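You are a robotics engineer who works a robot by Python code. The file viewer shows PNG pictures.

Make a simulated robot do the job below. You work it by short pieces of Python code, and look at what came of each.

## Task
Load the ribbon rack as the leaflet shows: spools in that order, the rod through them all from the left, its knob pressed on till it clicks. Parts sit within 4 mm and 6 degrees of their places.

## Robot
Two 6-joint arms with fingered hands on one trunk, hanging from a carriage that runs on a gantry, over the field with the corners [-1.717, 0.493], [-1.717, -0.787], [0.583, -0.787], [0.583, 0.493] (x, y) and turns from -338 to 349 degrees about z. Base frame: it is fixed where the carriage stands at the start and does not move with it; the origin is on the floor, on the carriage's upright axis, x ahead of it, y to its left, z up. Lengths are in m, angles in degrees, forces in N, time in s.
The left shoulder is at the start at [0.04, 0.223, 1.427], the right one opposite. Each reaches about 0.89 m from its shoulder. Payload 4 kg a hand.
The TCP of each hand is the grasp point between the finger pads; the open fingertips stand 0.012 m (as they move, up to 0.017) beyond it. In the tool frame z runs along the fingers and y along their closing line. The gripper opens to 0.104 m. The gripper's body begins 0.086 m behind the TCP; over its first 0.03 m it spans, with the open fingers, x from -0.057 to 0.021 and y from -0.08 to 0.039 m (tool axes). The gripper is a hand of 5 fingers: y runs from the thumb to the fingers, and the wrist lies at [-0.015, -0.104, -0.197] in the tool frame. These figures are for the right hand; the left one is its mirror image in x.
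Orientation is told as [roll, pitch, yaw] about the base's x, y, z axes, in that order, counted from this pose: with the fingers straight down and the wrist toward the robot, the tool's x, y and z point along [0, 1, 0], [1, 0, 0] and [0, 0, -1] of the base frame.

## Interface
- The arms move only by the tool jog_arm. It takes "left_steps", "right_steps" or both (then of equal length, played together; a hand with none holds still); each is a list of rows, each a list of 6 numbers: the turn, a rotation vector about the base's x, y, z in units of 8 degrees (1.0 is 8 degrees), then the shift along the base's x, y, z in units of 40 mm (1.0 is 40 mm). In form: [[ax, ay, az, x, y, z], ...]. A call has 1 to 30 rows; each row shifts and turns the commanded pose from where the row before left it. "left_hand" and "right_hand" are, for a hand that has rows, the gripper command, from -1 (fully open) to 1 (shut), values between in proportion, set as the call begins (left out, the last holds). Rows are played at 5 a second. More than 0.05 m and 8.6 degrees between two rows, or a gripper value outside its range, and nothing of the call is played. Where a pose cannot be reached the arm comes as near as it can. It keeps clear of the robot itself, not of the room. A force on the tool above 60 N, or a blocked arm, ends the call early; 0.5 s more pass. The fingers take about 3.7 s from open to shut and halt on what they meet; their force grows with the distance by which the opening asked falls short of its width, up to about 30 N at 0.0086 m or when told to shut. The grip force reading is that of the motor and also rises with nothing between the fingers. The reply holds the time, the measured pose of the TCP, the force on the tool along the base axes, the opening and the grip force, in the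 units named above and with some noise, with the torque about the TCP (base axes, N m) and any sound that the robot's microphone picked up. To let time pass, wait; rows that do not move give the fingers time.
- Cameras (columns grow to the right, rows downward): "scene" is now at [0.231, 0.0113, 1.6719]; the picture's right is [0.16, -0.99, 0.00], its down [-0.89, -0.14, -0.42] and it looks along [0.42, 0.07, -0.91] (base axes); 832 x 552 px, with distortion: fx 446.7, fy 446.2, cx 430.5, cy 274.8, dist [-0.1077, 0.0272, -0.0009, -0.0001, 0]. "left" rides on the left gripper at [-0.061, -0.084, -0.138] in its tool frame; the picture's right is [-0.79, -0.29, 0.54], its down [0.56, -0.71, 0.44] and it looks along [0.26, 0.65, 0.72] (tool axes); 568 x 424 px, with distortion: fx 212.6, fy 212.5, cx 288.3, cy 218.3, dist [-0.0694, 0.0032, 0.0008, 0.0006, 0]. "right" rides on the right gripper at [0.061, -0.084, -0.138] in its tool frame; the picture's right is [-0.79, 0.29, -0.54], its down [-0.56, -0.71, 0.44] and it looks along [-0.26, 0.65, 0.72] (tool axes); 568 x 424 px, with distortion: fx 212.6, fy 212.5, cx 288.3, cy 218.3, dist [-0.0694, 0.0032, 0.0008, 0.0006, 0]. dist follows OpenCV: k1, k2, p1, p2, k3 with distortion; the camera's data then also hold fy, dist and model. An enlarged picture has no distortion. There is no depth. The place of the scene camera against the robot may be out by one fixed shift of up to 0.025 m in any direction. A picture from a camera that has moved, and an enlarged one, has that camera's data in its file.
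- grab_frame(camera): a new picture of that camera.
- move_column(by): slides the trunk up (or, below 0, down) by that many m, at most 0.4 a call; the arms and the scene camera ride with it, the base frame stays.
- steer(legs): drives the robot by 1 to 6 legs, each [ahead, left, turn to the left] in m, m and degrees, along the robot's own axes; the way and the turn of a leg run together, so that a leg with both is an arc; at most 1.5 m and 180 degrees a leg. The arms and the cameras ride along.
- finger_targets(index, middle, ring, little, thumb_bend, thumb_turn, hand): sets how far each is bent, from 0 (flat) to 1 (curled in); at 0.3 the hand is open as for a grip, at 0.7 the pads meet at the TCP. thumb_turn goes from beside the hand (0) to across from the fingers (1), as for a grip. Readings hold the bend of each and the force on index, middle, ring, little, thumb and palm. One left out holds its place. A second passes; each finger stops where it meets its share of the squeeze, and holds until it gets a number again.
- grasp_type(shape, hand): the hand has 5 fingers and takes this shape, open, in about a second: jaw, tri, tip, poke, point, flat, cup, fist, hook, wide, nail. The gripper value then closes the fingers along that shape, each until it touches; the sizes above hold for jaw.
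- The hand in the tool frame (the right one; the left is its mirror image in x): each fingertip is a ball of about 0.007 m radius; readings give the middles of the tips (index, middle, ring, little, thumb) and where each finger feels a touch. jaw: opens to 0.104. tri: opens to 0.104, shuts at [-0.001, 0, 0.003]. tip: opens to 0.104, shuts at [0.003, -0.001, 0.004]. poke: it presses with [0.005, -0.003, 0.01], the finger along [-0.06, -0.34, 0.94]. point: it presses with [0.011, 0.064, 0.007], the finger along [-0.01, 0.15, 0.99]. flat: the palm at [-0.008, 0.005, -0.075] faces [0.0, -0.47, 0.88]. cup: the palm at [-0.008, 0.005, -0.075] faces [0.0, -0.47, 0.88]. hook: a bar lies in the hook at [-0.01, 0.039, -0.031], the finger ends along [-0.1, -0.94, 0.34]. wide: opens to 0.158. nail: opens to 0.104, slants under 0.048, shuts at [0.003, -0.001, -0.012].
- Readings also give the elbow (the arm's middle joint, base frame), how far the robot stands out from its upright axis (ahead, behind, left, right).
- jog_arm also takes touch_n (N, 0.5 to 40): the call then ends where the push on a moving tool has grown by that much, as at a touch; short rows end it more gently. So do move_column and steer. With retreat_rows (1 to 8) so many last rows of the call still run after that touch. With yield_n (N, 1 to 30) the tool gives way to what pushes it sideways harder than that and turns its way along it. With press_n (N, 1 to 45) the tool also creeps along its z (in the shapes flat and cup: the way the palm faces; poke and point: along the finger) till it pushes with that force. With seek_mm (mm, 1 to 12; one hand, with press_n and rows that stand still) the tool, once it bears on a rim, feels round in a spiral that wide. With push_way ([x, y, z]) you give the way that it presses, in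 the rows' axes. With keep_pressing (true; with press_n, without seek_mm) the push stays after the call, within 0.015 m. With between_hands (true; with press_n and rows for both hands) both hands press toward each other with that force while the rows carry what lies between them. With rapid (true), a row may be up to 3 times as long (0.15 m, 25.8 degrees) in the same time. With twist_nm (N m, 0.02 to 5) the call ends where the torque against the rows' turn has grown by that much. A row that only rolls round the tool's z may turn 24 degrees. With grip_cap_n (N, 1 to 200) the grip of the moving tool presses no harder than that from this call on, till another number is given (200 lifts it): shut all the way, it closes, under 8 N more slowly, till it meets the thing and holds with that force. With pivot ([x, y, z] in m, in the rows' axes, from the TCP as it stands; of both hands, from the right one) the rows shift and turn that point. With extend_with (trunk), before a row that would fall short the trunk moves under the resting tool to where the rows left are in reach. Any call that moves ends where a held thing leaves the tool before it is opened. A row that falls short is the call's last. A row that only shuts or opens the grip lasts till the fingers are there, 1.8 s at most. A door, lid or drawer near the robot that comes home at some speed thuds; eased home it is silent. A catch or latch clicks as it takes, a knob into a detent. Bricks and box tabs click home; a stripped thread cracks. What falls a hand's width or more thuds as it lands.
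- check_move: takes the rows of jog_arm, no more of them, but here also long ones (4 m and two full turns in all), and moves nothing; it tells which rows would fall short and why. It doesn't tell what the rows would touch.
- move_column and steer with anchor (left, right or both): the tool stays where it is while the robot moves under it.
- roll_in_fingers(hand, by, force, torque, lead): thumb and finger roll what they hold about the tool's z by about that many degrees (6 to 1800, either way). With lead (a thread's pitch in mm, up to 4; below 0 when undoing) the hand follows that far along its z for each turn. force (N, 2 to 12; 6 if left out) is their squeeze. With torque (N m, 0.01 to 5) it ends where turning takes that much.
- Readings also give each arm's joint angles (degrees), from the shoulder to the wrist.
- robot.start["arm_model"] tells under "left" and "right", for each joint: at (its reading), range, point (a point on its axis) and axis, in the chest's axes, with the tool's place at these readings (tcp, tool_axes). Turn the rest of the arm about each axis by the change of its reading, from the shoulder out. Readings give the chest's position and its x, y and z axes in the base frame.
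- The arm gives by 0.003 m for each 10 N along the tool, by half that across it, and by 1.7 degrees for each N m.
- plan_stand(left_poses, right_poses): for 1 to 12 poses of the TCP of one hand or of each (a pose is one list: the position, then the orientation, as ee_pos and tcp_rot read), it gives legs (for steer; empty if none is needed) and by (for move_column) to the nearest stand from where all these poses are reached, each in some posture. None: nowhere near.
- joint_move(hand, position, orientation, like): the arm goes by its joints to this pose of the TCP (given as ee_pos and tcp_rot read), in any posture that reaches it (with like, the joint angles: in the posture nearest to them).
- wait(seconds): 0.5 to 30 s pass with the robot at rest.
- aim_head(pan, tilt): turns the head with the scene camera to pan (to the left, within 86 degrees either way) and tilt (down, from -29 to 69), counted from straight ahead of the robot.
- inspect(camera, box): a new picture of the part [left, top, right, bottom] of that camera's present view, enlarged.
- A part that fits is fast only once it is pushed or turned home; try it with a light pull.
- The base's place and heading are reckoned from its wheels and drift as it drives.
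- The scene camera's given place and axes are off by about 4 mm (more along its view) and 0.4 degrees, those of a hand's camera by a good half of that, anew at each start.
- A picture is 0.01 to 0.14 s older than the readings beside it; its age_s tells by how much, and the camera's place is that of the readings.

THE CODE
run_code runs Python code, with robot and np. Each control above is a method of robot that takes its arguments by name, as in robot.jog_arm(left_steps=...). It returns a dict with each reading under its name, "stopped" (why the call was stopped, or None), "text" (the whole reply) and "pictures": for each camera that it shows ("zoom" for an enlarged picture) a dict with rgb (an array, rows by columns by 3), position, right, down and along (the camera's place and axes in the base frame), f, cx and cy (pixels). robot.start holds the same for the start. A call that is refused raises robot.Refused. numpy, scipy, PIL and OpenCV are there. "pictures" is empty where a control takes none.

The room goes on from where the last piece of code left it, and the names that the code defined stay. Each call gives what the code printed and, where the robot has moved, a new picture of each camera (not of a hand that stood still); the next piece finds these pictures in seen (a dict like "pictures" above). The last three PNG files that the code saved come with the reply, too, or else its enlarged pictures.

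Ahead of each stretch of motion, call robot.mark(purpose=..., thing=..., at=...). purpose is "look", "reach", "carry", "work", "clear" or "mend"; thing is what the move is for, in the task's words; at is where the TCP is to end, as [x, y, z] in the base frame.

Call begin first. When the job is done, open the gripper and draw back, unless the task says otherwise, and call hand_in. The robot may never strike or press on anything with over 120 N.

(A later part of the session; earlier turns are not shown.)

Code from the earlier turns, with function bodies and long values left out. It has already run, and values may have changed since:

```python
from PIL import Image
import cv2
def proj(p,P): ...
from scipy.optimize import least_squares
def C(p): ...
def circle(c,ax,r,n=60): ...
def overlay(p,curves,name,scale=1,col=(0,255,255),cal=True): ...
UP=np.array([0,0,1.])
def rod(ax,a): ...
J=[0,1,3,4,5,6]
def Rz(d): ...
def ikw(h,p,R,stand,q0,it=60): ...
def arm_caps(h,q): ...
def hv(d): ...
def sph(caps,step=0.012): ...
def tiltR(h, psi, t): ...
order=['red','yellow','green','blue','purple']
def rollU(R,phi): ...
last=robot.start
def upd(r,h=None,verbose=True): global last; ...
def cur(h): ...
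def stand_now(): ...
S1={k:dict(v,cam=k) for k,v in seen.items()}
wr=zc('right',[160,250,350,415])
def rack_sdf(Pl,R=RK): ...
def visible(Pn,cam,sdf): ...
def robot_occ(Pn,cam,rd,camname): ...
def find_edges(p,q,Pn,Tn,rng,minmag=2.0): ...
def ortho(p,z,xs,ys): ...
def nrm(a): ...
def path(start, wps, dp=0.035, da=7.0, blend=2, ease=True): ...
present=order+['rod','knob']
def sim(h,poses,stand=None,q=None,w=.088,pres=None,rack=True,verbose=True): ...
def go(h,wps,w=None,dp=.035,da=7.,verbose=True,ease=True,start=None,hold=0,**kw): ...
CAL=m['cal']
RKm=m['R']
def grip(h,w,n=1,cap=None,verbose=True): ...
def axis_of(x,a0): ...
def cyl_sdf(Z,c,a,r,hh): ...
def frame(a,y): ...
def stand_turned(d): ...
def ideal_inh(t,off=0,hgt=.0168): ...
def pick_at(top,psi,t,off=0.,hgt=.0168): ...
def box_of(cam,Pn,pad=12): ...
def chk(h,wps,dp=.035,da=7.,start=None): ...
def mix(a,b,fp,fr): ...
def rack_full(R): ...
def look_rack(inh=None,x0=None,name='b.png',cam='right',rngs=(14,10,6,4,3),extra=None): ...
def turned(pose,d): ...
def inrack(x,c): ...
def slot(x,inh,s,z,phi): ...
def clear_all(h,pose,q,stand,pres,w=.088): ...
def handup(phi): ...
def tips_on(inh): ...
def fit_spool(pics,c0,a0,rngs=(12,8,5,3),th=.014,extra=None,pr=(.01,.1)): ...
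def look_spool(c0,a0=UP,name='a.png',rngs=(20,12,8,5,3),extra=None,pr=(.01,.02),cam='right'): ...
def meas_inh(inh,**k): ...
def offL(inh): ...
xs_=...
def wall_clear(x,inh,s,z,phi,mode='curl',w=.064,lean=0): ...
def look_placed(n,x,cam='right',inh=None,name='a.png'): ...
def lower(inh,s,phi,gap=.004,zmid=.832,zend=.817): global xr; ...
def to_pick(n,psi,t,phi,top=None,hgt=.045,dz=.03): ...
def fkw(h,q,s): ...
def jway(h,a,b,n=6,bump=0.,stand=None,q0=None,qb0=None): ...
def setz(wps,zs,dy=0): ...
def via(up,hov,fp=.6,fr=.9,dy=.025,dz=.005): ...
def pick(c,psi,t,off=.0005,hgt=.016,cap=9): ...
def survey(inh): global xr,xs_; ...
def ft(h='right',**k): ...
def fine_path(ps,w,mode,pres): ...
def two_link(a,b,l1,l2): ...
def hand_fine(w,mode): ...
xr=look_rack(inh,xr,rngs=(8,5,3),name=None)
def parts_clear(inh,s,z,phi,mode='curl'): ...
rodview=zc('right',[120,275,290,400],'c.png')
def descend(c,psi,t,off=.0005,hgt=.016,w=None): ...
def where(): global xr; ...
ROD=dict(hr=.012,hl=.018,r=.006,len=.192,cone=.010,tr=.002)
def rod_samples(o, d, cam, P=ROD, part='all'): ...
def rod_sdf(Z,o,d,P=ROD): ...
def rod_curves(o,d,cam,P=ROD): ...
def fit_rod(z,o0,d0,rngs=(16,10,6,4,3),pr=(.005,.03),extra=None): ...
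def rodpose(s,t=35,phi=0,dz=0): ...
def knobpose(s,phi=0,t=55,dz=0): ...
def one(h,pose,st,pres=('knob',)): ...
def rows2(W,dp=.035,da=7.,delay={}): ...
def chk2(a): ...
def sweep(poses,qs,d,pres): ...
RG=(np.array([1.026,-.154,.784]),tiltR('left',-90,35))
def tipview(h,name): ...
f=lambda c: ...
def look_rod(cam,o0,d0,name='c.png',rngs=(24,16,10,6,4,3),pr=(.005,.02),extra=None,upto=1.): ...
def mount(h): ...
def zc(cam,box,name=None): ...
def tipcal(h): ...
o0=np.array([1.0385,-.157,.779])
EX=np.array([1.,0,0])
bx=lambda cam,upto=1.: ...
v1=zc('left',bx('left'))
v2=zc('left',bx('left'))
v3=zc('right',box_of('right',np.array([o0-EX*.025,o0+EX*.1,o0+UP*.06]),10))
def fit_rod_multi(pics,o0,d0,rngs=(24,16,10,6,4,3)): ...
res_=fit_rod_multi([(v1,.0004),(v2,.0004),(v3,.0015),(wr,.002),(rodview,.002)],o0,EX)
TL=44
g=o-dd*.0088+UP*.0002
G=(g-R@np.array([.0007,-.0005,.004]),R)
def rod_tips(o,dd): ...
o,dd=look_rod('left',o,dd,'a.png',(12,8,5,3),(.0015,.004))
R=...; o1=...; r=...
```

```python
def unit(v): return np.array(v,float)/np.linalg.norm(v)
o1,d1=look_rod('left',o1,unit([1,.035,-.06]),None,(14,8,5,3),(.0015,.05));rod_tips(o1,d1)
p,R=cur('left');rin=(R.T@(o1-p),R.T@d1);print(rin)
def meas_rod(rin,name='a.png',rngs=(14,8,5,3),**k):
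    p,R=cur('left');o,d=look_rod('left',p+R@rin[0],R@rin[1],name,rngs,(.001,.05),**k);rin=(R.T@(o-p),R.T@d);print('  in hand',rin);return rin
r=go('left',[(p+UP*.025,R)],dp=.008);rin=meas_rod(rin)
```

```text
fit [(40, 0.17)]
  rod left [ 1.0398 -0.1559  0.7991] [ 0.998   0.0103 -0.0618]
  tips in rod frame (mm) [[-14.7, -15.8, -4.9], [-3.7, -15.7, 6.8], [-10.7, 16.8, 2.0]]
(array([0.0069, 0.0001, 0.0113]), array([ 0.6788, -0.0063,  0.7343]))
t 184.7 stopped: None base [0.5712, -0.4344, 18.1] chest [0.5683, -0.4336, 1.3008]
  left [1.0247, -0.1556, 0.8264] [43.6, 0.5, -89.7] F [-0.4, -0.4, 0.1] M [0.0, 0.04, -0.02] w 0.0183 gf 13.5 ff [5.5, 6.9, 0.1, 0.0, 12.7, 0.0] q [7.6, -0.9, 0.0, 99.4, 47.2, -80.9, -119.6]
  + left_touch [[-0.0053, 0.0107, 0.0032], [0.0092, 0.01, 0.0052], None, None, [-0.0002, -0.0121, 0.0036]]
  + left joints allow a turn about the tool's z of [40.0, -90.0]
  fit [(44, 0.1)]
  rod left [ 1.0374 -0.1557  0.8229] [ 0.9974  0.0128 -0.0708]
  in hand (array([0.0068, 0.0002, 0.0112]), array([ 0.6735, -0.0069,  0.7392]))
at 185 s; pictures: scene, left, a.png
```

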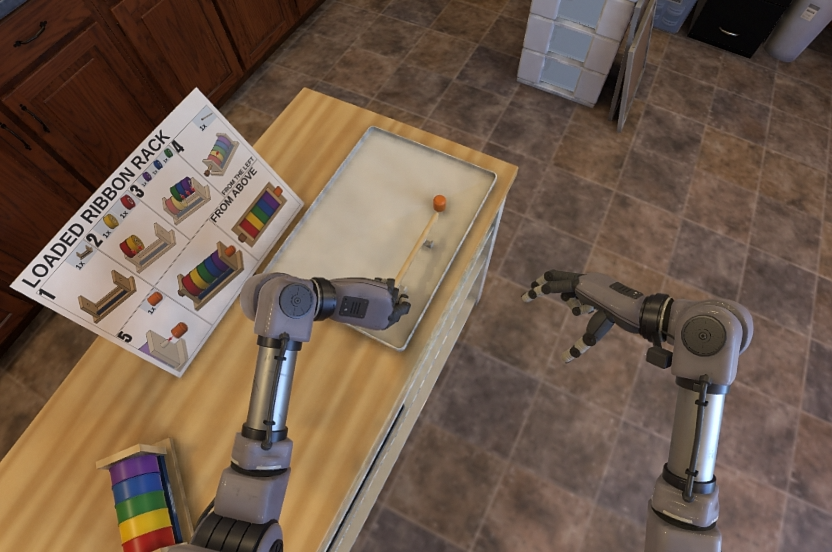

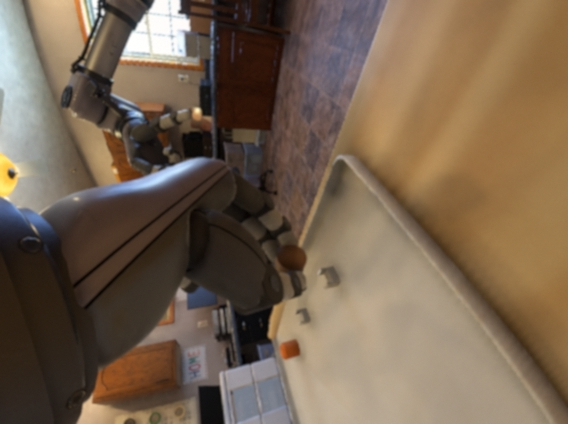

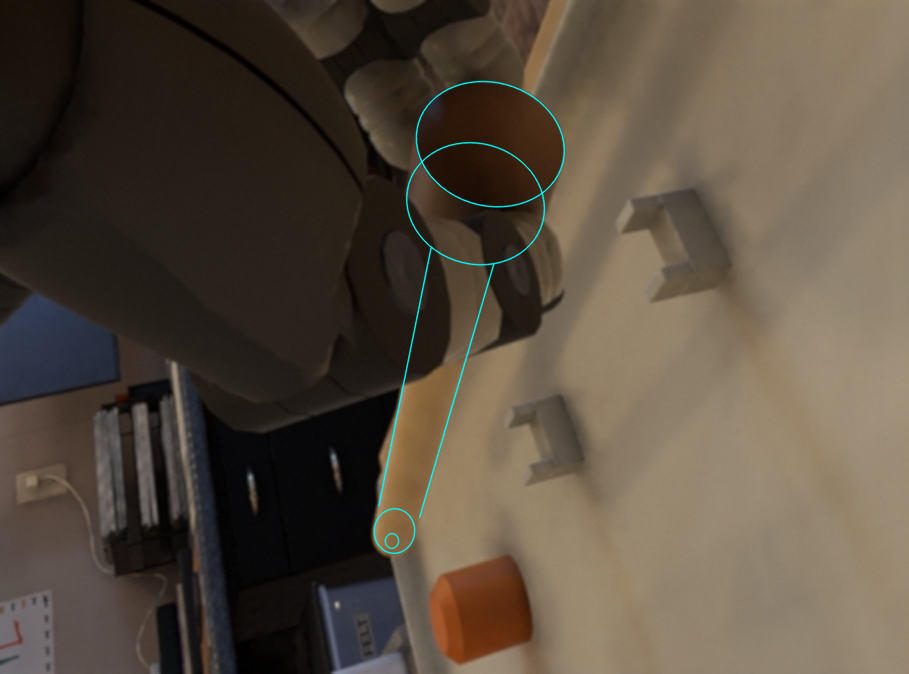

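```python
present.remove('rod');HM=RKm['hz'];WO=RKm['L']+RKm['t']
def rod_at(x,rin,s_tip,dz=0.,slope=0.,phi=-5.,dy=0.,yaw=0.):
    # the rod's line passes the left wall's middle at the hole (+dz,+dy) with the given slope
    Q=rod(UP,x[3]);d=Q@unit([1,yaw,slope]);piv=x[:3]+Q@np.array([-(WO-.006),dy,HM+dz]);tipp=piv+d*(s_tip+WO-.006)
    y=rod(Q[:,0],np.radians(phi))@(-Q[:,1]);R=frame(d,y)@frame(rin[1],np.array([0,1.,0])).T
    return tipp-d*ROD['len']-R@rin[0],R
d=90-stand_now()[2];pre=rod_at(xr,rin,-WO-.022,dz=.07);st=cur('left');e=turned(pre,-d);wps=[(st[0]+UP*.03,st[1]),e]
q=sim('left',path(st,wps,.025,5),w=.02);sweep({'left':e,'right':cur('right')},{'left':q,'right':np.array(last['right_joint angles'])[J]},d,present)
sim('left',path(pre,[rod_at(xr,rin,-WO-.01),rod_at(xr,rin,WO+.025)]),stand_turned(d),q,w=.02,rack=False)
if chk('left',wps,.025,5):
    r=go('left',wps,dp=.025,da=5);rin=meas_rod(rin)
    if not r['stopped']:
        r=upd(robot.steer(legs=[[0,0,float(d)]]));rin=meas_rod(rin)
        xl=look_rack(None,xr,cam='left',name='b.png');xs_=look_rack(None,xs_,cam='scene',name=None)
```

```text
left: n=16 maxdq=16 err=0.0001 margin=7 sing=25 clear=(0.055, 'rim', 0) qend=[ -52.   86.  136.  132.  -25. -159.]
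sweep left (0.027, 'rack', 0.5)
sweep right (0.066, 'rack', 1.0)
left: n=9 maxdq=19 err=0.0001 margin=8 sing=36 clear=(-0.007, 'cloth', 4) qend=[  -7.    1.  114.   63.  -94. -131.]
t 188.3 stopped: None base [0.5713, -0.4344, 18.1] chest [0.5683, -0.4337, 1.3008]
  left [0.7048, -0.1651, 0.8968] [48.3, -5.1, -110.9] F [0.1, 0.6, -0.4] M [0.02, 0.0, 0.02] w 0.0186 gf 14.2 ff [5.4, 8.1, 0.0, 0.1, 13.8, 0.1] q [-51.7, 83.5, 0.0, 136.7, 128.9, -26.5, -156.6]
  + left_touch [[-0.0058, 0.0105, 0.0037], [0.0085, 0.0097, 0.0051], None, None, [0.0008, -0.0121, 0.0028]]
  + left joints allow a turn about the tool's z of [20.0, -30.0]
  fit [(45, 0.22)]
  rod left [ 0.7166 -0.1699  0.8945] [ 0.9354 -0.3532  0.0155]
  in hand (array([0.0067, 0.0001, 0.0111]), array([ 0.6769, -0.0023,  0.736 ]))
t 191.8 stopped: None base [0.5668, -0.4371, 92.0] chest [0.5683, -0.4337, 1.3008]
  left [0.3459, -0.2282, 0.8968] [48.2, -5.2, -36.8] F [-1.1, -0.7, -0.5] M [-0.02, 0.02, 0.0] w 0.0186 gf 13.7 ff [5.0, 8.1, 0.0, 0.0, 13.6, 0.0] q [-51.5, 83.4, 0.0, 136.5, 129.1, -26.8, -156.7]
  right [0.6909, 0.0477, 0.9167] [34.7, -9.6, 129.5] F [-0.3, 0.3, 0.9] M [-0.03, 0.0, 0.02] w 0.0903 gf 0.1 ff [0.0, 0.0, 0.1, 0.0, 0.1, 0.1] q [11.9, 11.1, 0.0, 106.1, 62.7, -87.8, -12.4]
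  + left_touch [[-0.0056, 0.0112, 0.002], [0.0096, 0.0101, 0.0055], None, None, [-0.0005, -0.0124, 0.0029]]
  fit [(40, 0.17)]
  rod left [ 0.3539 -0.2181  0.8944] [0.5993 0.8004 0.013 ]
  in hand (array([0.0068, 0.0001, 0.0112]), array([0.6761, 0.0016, 0.7368]))
  fit [(110, 0.41)]
  rack left [ 0.5421  0.0189 -0.0048] 51.45247000928442
  fit [(110, 0.24)]
  rack scene [ 0.5424  0.0214 -0.0002] 51.600340383456164
at 192 s; pictures: scene, right, left, a.png, b.png
```

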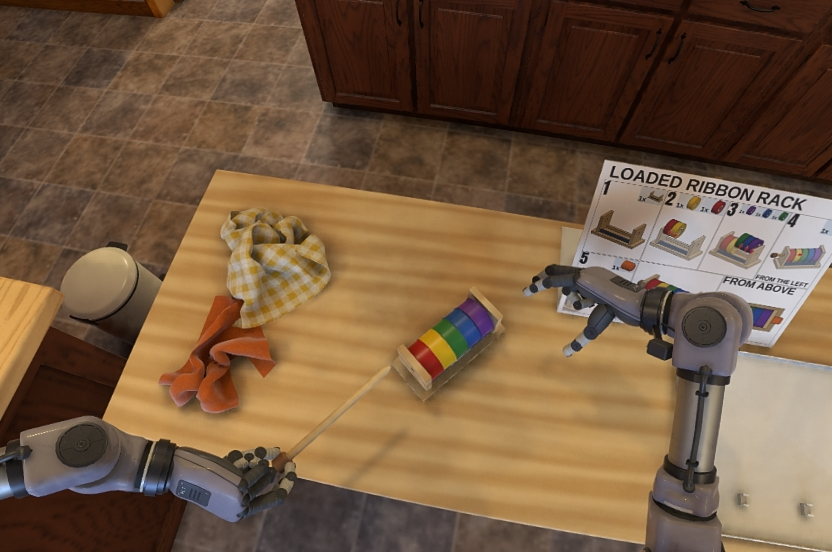

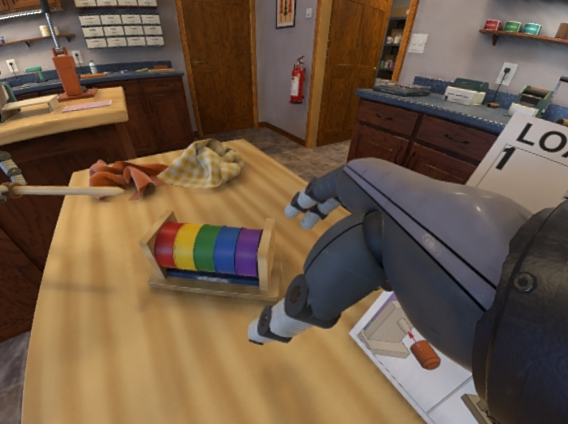

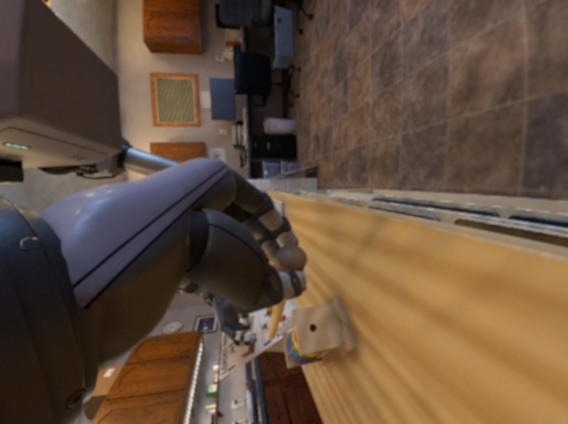

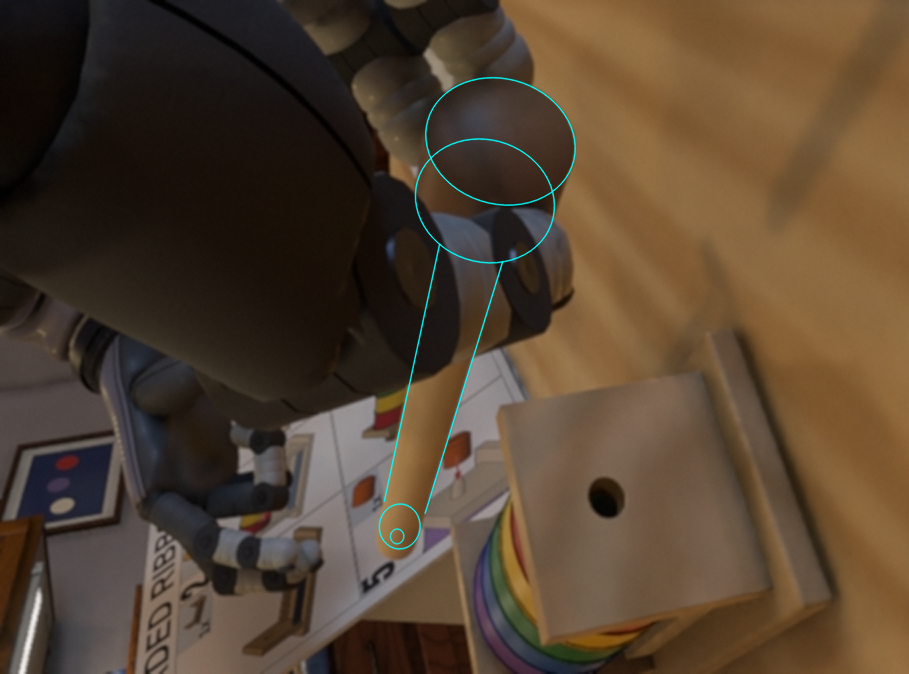

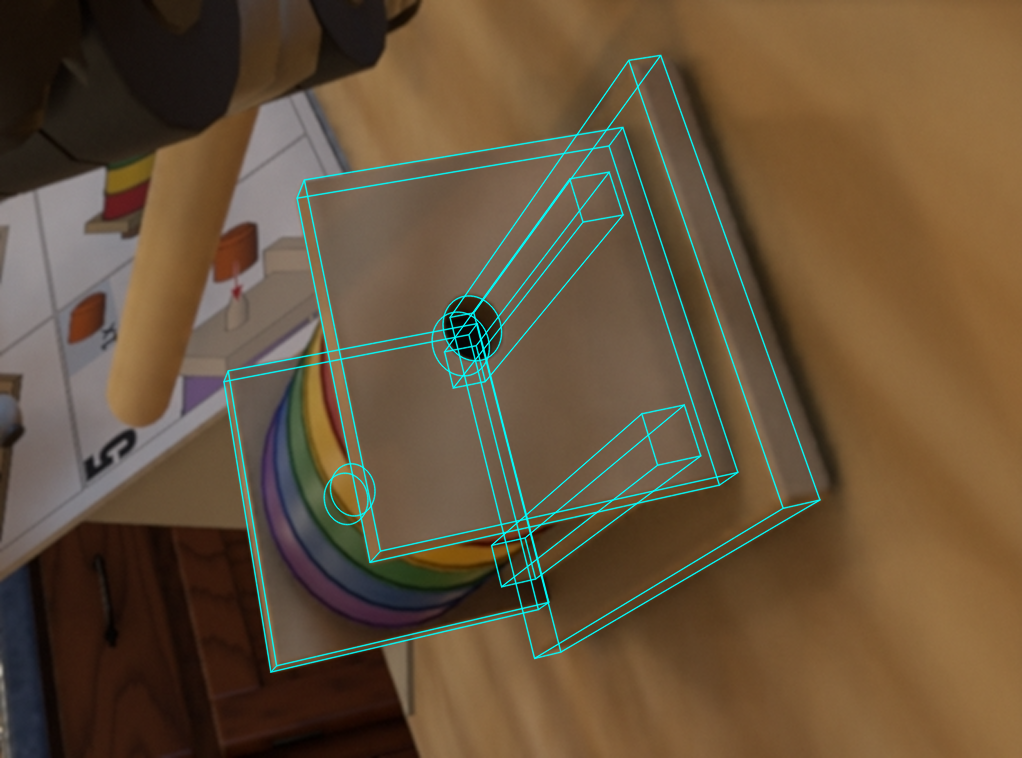

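```python
def to_rackframe(z,x):
    q=C(z);Q=rod(UP,x[3]);q=dict(q);q['position']=Q.T@(q['position']-x[:3])
    for k in ('right','down','along'): q[k]=Q.T@q[k]
    return q
def body_sdf(Z):
    return np.minimum(rack_sdf(Z,RKm),cyl_sdf(Z,np.array([0,0,.8205]),EX,.0355,.071))
XC={'left':xl,'right':xr,'scene':xs_}
def rod_in_rack(cams_=('scene','right','left'),rngs=(18,12,8,5,3),names=('a.png','b.png','c.png')):
    global rin
    Z=[]
    for cam in set(cams_)|{'left'}: XC[cam]=look_rack(None,XC[cam],cam=cam,name=None,rngs=(14,9,5,3))
    p,R=cur('left');x=XC['left'];Q=rod(UP,x[3]);o0=inrack(x,p+R@rin[0]);d0=Q.T@R@rin[1]
    for cam in cams_:
        x=XC[cam];Q=rod(UP,x[3]);e=min(ROD['len'],-WO+.02-o0[0]);z=zc(cam,box_of(cam,np.array([o0-d0*.025,o0+d0*e])@Q.T+x[:3],20));Z.append((z,x,to_rackframe(z,x)))
    v=np.r_[o0,0,0];v0=v.copy()
    for rng in rngs:
        D=[];o,d=v[:3],axis_of(v[3:],d0)
        for z,x,q in Z:
            A,Tn=rod_samples(o,d,q['position']);e,nn,ok=find_edges(z,q,A,Tn,rng,1.2)
            ok&=robot_occ(A@rod(UP,x[3]).T+x[:3],C(z)['position'],z['rd'],z['cam'])&visible(A,q['position'],lambda W:np.minimum(rod_sdf(W,o,d),body_sdf(W)));D.append((q,e,nn,ok))
        def f(v,det=False):
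            r=[((proj(q,rod_samples(v[:3],axis_of(v[3:],d0),q['position'])[0])-e)*nn).sum(1)[ok] for q,e,nn,ok in D]
            if det: return r
            r=np.concatenate(r)/max(1,rng/4);return np.r_[np.sign(r)*np.sqrt(np.log1p(r*r))*.5,(v-v0)/np.array([.003]*3+[.03]*2)]
        v=least_squares(f,v,x_scale=.001,max_nfev=20).x
    o,d=v[:3],axis_of(v[3:],d0);print('  rodfit',[(len(a),round(float(np.median(np.abs(a))),2) if len(a) else 0) for a in f(v,True)])
    for (z,x,q),n in zip(Z,names):
        if n: overlay(dict(q,rgb=z['rgb']),rod_curves(o,d,q['position'])+[circle(np.array([-WO,0,HM]),EX,RKm['hr'])],n,1.2 if z['cam']=='scene' else 1.7,cal=False)
    H=np.array([-WO,0,HM]);print('  predicted head',(o0-H)*1000,'tip',(o0+d0*ROD['len']-H)*1000);print('  measured  head',(o-H)*1000,'tip',(o+d*ROD['len']-H)*1000,'dir',d)
    return o,d
o,d_=rod_in_rack()
S2=dict(robot.grab_frame(camera='scene')['pictures']['scene'],cam='scene');zq=zc('right',[70,125,260,215])
xs=np.arange(0.0,.34,.002);ys=np.arange(-.22,.28,.002);Z=np.arange(.756,.9,.003)
sc=np.array([cv2.GaussianBlur((nrm(ortho(S2,z,xs,ys))*nrm(ortho(S1['scene'],z,xs,ys))).sum(2),(0,0),5) for z in Z]);Hm=np.where(sc.max(0)>.7,Z[sc.argmax(0)],np.nan)
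print('orange',np.nanpercentile(Hm[ys<0],[50,90,99]),'checked',np.nanpercentile(Hm[ys>0],[50,90,99]))
s=stand_now();q0=np.array(last['left_joint angles'])[J]
for phi in (-5,3,10):
    q=q0;print('phi',phi)
    for st_ in (-WO-.01,-.05,0,.05,.108):
        q,e=ikw('left',*rod_at(XC['left'],rin,st_,phi=phi),s,q);A,r_=sph(arm_caps('left',q));A=A@Rz(s[2]).T+[s[0],s[1],s[3]];i=(A[:,2]-r_).argmin();print('  ',round(st_,3),q.round(0),round(e,4),A[i],round(A[i,2]-r_[i],3))
```

```text
fit [(110, 0.2)]
  rack scene [ 0.5424  0.0214 -0.0001] 51.58312276746901
  fit [(110, 0.38)]
  rack left [ 0.5423  0.019  -0.0048] 51.42765902089889
  fit [(120, 0.25)]
  rack right [ 0.547   0.021  -0.0037] 51.60474847624178
  rodfit [(131, 0.54), (123, 0.39), (47, 0.47)]
  predicted head [-218.8912   -0.5504   71.6638] tip [-25.9974   5.3426  74.167 ]
  measured  head [-221.1633    0.5733   72.2795] tip [-28.3886   9.1457  75.9428] dir [0.9988 0.0444 0.019 ]
orange [0.84  0.897 0.9  ] checked [0.792 0.858 0.9  ]
phi -5
   -0.094 [ -38.   44.  126.   96.  -63. -142.] 0.0001 [ 0.2277 -0.2452  0.9334] 0.888
   -0.05 [ -30.   32.  126.   86.  -74. -136.] 0.0001 [ 0.2552 -0.2108  0.9334] 0.888
   0 [ -21.   20.  123.   78.  -84. -132.] 0.0 [ 0.2863 -0.1717  0.9334] 0.888
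   0.05 [ -14.    9.  119.   70.  -92. -131.] 0.0 [ 0.3175 -0.1326  0.9334] 0.888
   0.108 [  -6.   -1.  113.   61.  -96. -132.] 0.0 [ 0.3537 -0.0873  0.9334] 0.888
phi 3
   -0.094 [ -41.   42.  131.   84.  -61. -140.] 0.0 [ 0.2404 -0.2553  0.9436] 0.899
   -0.05 [ -32.   28.  130.   75.  -74. -136.] 0.0001 [ 0.2678 -0.2209  0.9436] 0.899
   0 [ -24.   15.  127.   67.  -86. -135.] 0.0 [ 0.299  -0.1818  0.9436] 0.899
   0.05 [ -16.    4.  123.   59.  -94. -135.] 0.0 [ 0.3302 -0.1427  0.9436] 0.899
   0.108 [  -8.   -6.  116.   50.  -98. -137.] 0.0 [ 0.3794 -0.4185  0.9576] 0.898
phi 10
   -0.094 [ -43.   37.  135.   73.  -61. -140.] 0.0 [ 0.2523 -0.2648  0.9506] 0.906
   -0.05 [ -34.   23.  134.   65.  -76. -138.] 0.0 [ 0.2797 -0.2304  0.9506] 0.906
   0 [ -25.    9.  130.   57.  -88. -139.] 0.0 [ 0.3109 -0.1913  0.9506] 0.906
   0.05 [ -18.   -2.  126.   48.  -95. -141.] 0.0 [ 0.3563 -0.4759  0.9637] 0.904
   0.108 [ -10.  -11.  119.   40.  -99. -144.] 0.0 [ 0.4114 -0.4259  0.9629] 0.903
at 192 s; pictures: a.png, b.png, c.png
```

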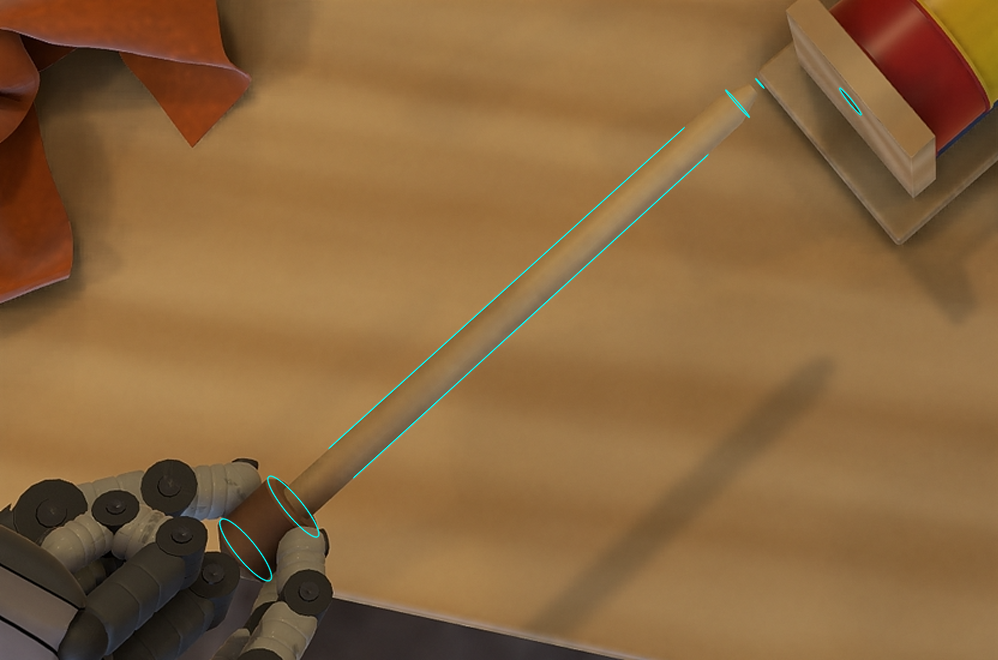

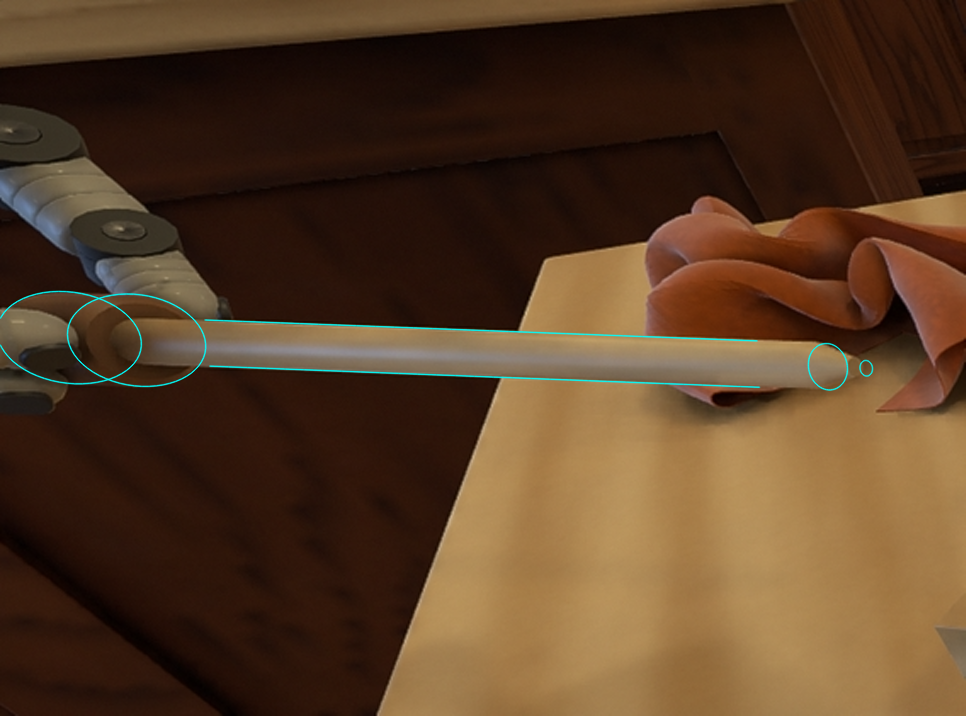

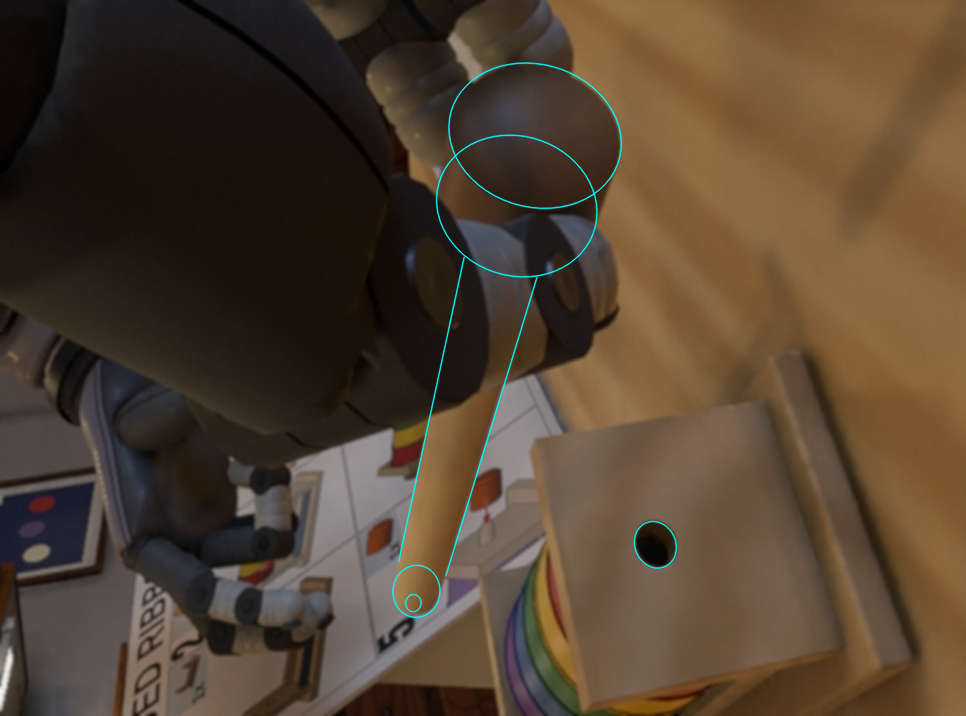

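```python
def set_rin(o,d):
    global rin
    x=XC['left'];Q=rod(UP,x[3]);p,R=cur('left');rin=(R.T@(Q@o+x[:3]-p),R.T@Q@d);print('  rin',rin)
set_rin(o,d_)
SL=-.012
wps=[rod_at(XC['left'],rin,-WO-.012,dz=.012,slope=SL,phi=0),rod_at(XC['left'],rin,-WO-.007,slope=SL,phi=0)]
if chk('left',wps+[rod_at(XC['left'],rin,WO+.024,phi=0)],.02):
    r=go('left',wps,dp=.014,da=3);o,d_=rod_in_rack();set_rin(o,d_)
```

```text
rin (array([ 0.0058, -0.001 ,  0.009 ]), array([ 0.6814, -0.0117,  0.7319]))
t 193.6 stopped: None base [0.5668, -0.4371, 92.0] chest [0.5683, -0.4336, 1.3008]
  left [0.3582, -0.2114, 0.826] [46.3, 0.3, -39.4] F [0.0, -0.2, -0.9] M [0.01, 0.0, -0.01] w 0.0183 gf 13.7 ff [5.2, 8.2, 0.1, 0.0, 13.6, 0.0] q [-37.7, 40.4, 0.0, 130.3, 85.7, -65.0, -138.2]
  + left_touch [[-0.0061, 0.0113, 0.003], [0.0086, 0.0096, 0.0051], None, None, [0.001, -0.0119, 0.0031]]
  + left joints allow a turn about the tool's z of [40.0, -90.0]
  fit [(110, 0.22)]
  rack scene [ 0.5424  0.0214 -0.0002] 51.50726246954527
  fit [(96, 0.48)]
  rack left [ 0.5386  0.018  -0.0058] 51.46036502037024
  fit [(119, 0.22)]
  rack right [ 0.5471  0.0209 -0.0037] 51.51002699949022
  rodfit [(131, 0.53), (106, 0.61), (48, 0.79)]
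  predicted head [-197.2321   -1.0145    2.2764] tip [-4.2493 -1.6357 -0.2267]
  measured  head [-198.4191   -0.5103    2.7918] tip [-5.4395 -1.638   0.219 ] dir [ 0.9999 -0.0058 -0.0133]
  rin (array([ 0.0054, -0.0015,  0.0078]), array([ 0.6811, -0.0091,  0.7321]))
at 194 s; pictures: scene, left, a.png, b.png, c.png
```

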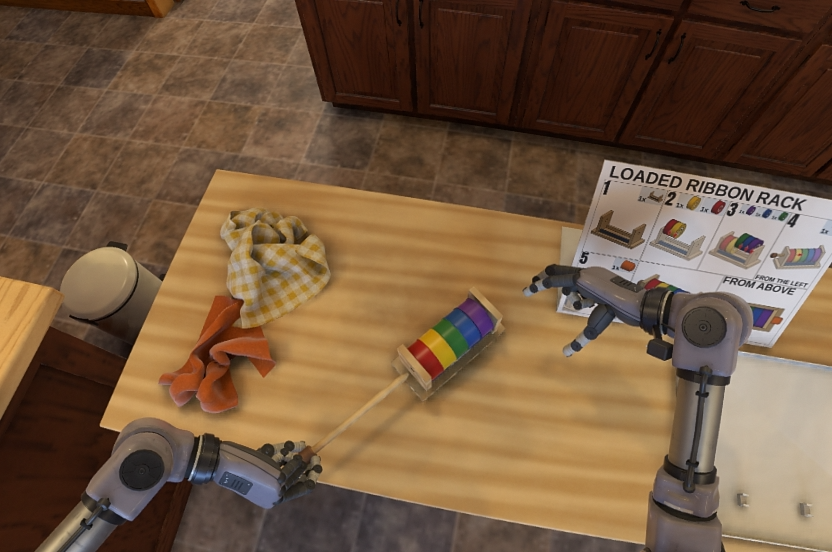

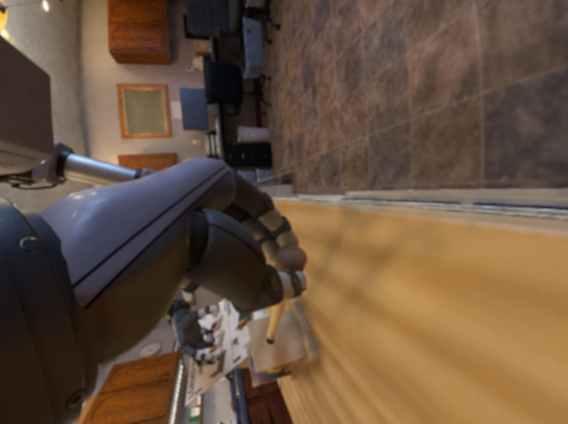

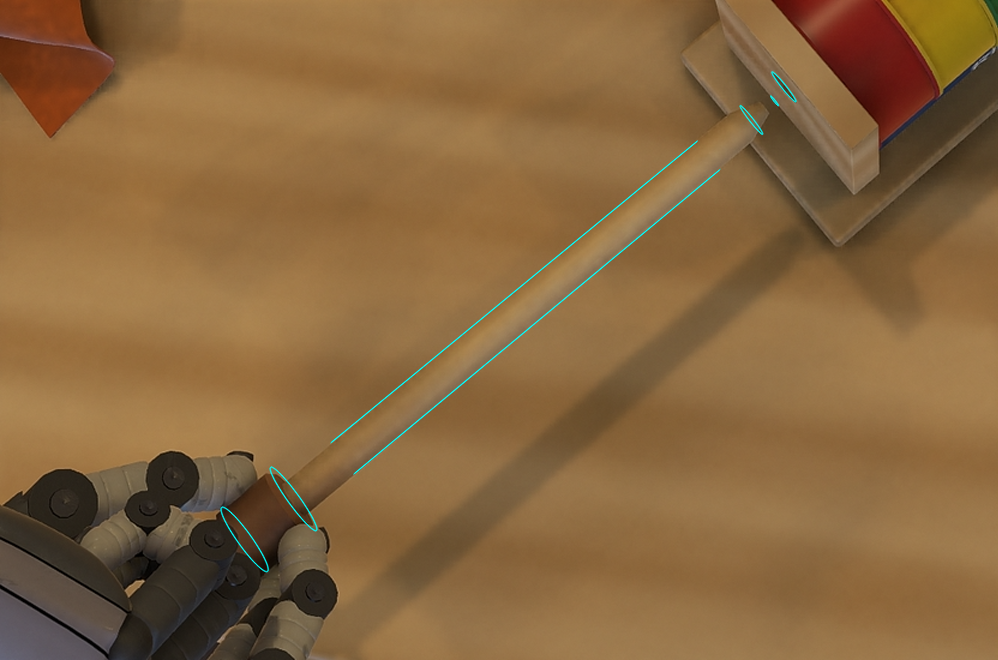

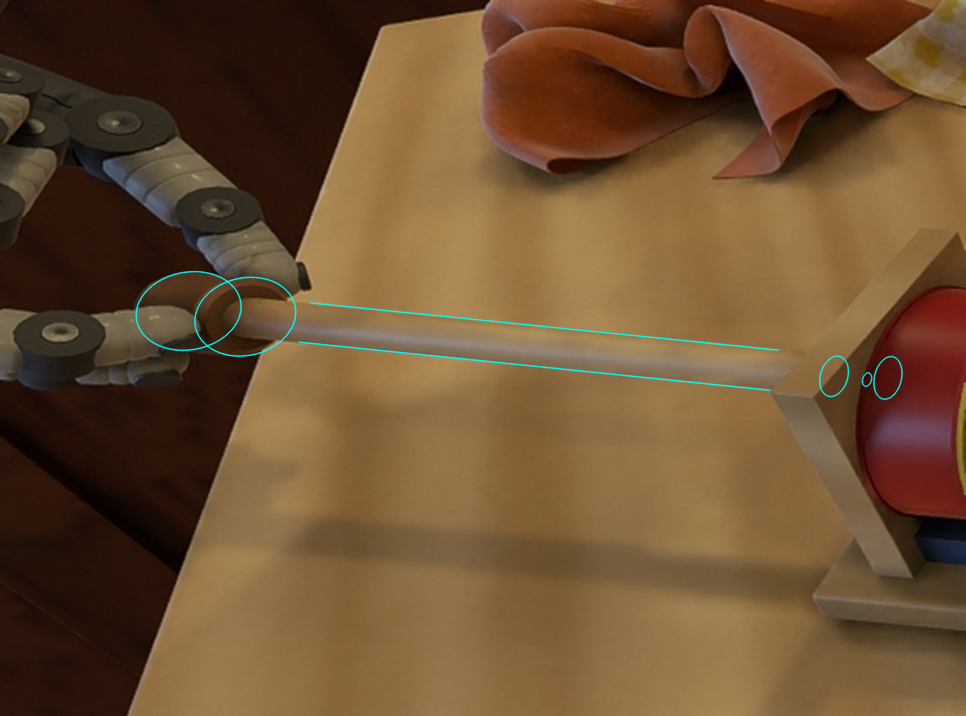

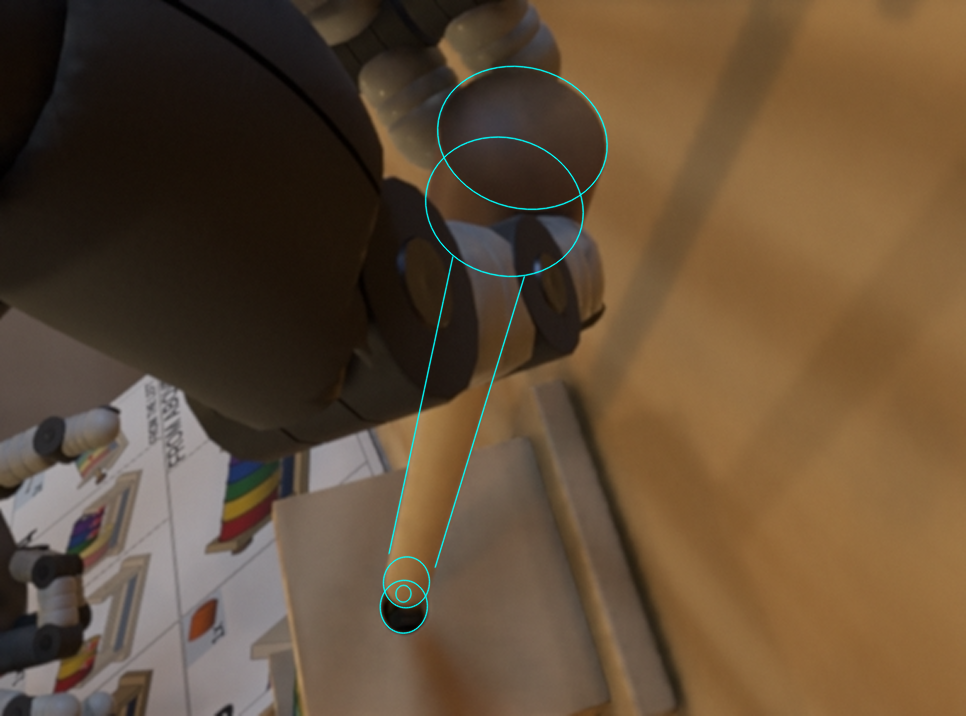

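```python
def enh(z,name,g=.5,sc=1.5):
    a=(z['rgb']/255.)**g;Image.fromarray(cv2.resize((a*255).astype(np.uint8),None,fx=sc,fy=sc,interpolation=cv2.INTER_CUBIC)).save(name)
z=zc('left',[255,328,285,352]);enh(z,'a.png',.4);print(z['f'])
z=zc('scene',[390,362,425,392]);enh(z,'b.png',.8,1.2);print(z['f'])
placed_pos={}
for n in order: placed_pos[n]=look_placed(n,XC['right'],name=None)
```

```text
2236.2
6146.4
  fit [(60, 0.13)]
  spool right [ 0.5107 -0.0245  0.8156] [ 0.6246  0.781  -0.0001] in tool [0.09   0.0412 0.1955] [-0.824   0.2041 -0.5285]
red [-0.0582  0.0002  0.8193] [ 1.     -0.0028 -0.0001]
  fit [(61, 0.19)]
  spool right [ 0.5283 -0.0026  0.8157] [0.6231 0.7821 0.0091] in tool [0.0669 0.0469 0.1806] [-0.8187  0.2074 -0.5354]
yellow [-0.0301  0.0001  0.8194] [ 1.     -0.001   0.0091]
  fit [(63, 0.22)]
  spool right [0.5462 0.019  0.8166] [0.6161 0.7876 0.0012] in tool [0.0443 0.0523 0.1649] [-0.8224  0.2147 -0.5268]
green [-0.0021 -0.0004  0.8203] [1.     0.008  0.0012]
  fit [(65, 0.19)]
  spool right [0.5629 0.0413 0.8161] [0.6226 0.7825 0.003 ] in tool [0.0211 0.0588 0.1508] [-0.8221  0.207  -0.5303]
blue [0.0258 0.0004 0.8199] [ 1.     -0.0003  0.003 ]
  fit [(66, 0.1)]
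  spool right [0.5819 0.064  0.8163] [0.6252 0.7805 0.0048] in tool [-0.0033  0.0642  0.1348] [-0.8214  0.2042 -0.5326]
purple [ 0.0554 -0.0004  0.82  ] [ 1.     -0.0036  0.0048]
at 194 s; pictures: a.png, b.png
```

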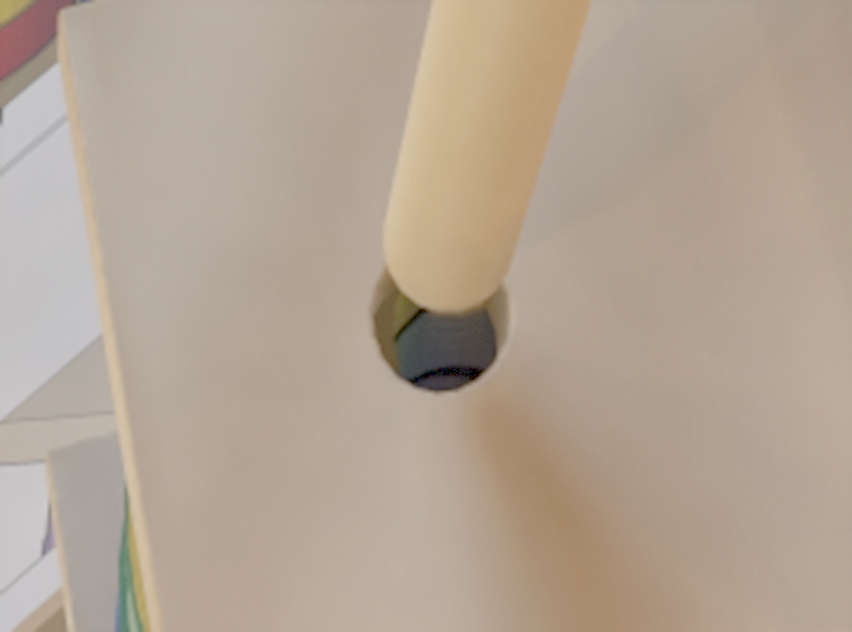

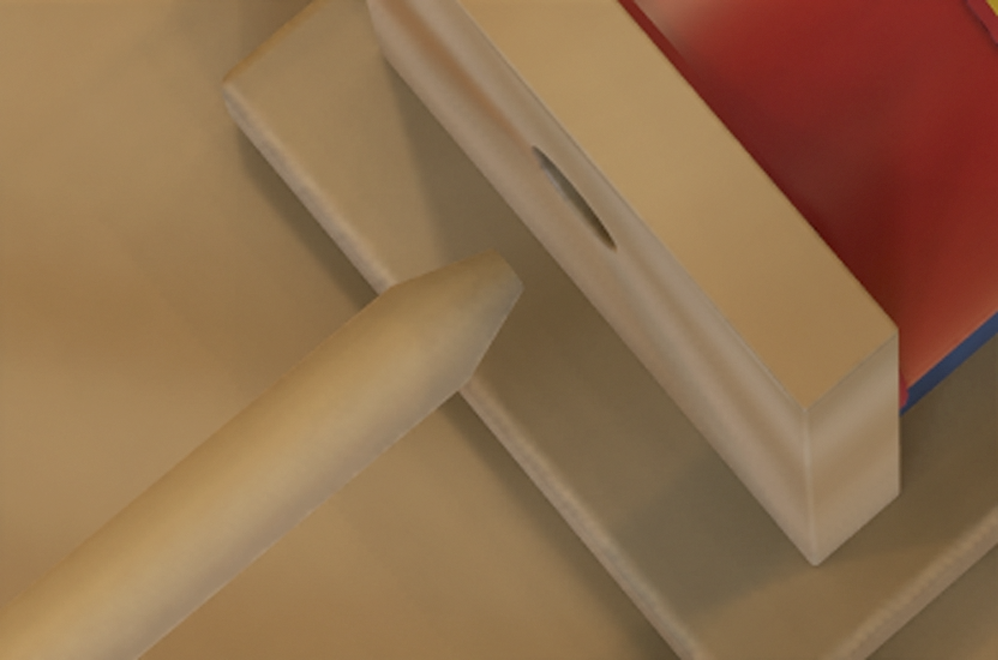

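```python
xr=XC['right'];rc=np.r_[xr[:2],0];rh=xr[3];RH=np.degrees(rh);U=hv(RH);N=hv(RH-90)
def stop_pose(gap,dz=-.003):
    R=Rz(-5.5)@rollU(tiltR('right',RH+90,54-90),14)
    ti=R@np.array([.0085,.0275,.004]);tt=R@np.array([0,-.0285,.0033])
    lead=min(ti@U-.0068,tt@U-.008);mid=(ti+tt)/2
    return xr[:3]+U*(WO+gap-lead)+UP*(HM+dz-mid[2])-N*(mid@N),R,(ti@U-.0068,tt@U-.008)
print(stop_pose(0)[2])
a_=stop_pose(.014,.03)[:2];b_=stop_pose(.005)[:2];wps=[a_,b_]
sim('right',path(cur('right'),wps,.02,5),w=.042,rack=False)
if chk('right',wps,.02,5):
    robot.mark(purpose='reach',thing='ribbon rack',at=stop_pose(0)[0].tolist())
    r=go('right',wps,w=.041,dp=.016,da=4);print(r['right_fingertips'])
    XC['right']=xr=look_rack(None,xr,name='b.png');p,R=cur('right');print([inrack(xr,p+R@np.array(r['right_fingertips'][i]))-[WO,0,HM] for i in (0,1,4)])
    zc('scene',[440,255,560,350],'a.png')
```

```text
(np.float64(-0.013468649577055049), np.float64(-0.012519320882730434))
right: n=9 maxdq=5 err=0.0000 margin=22 sing=81 clear=(0.03, 'leaf', 8) qend=[ 24.  -1.  71.  59. -81. -38.]
t 196.3 stopped: None base [0.5668, -0.4371, 92.0] chest [0.5684, -0.4336, 1.3008]
  right [0.6092, 0.1021, 0.8229] [35.9, -14.1, 135.8] F [0.6, -0.2, 0.4] M [0.05, 0.0, 0.01] w 0.0404 gf 0.1 ff [0.0, 0.0, 0.0, 0.0, 0.0, 0.0] q [24.0, -0.8, 0.0, 71.1, 58.9, -80.2, -38.1]
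  + left_touch [[-0.0054, 0.011, 0.0035], [0.0094, 0.0104, 0.0054], None, None, [0.0008, -0.0119, 0.0033]]
  + right joints allow a turn about the tool's z of [40.0, -30.0]
[[0.0085, 0.0274, 0.0037], [-0.0101, 0.0275, 0.0036], [-0.0264, -0.0072, -0.0566], [-0.0422, -0.0096, -0.0614], [0.0003, -0.0288, 0.0034]]
  fit [(116, 0.27)]
  rack right [ 0.5468  0.0221 -0.0024] 51.41906433661039
[array([0.011 , 0.0279, 0.0063]), array([ 0.0263,  0.0292, -0.0042]), array([ 0.0126, -0.0259, -0.0118])]
at 196 s; pictures: scene, right, b.png, a.png
```

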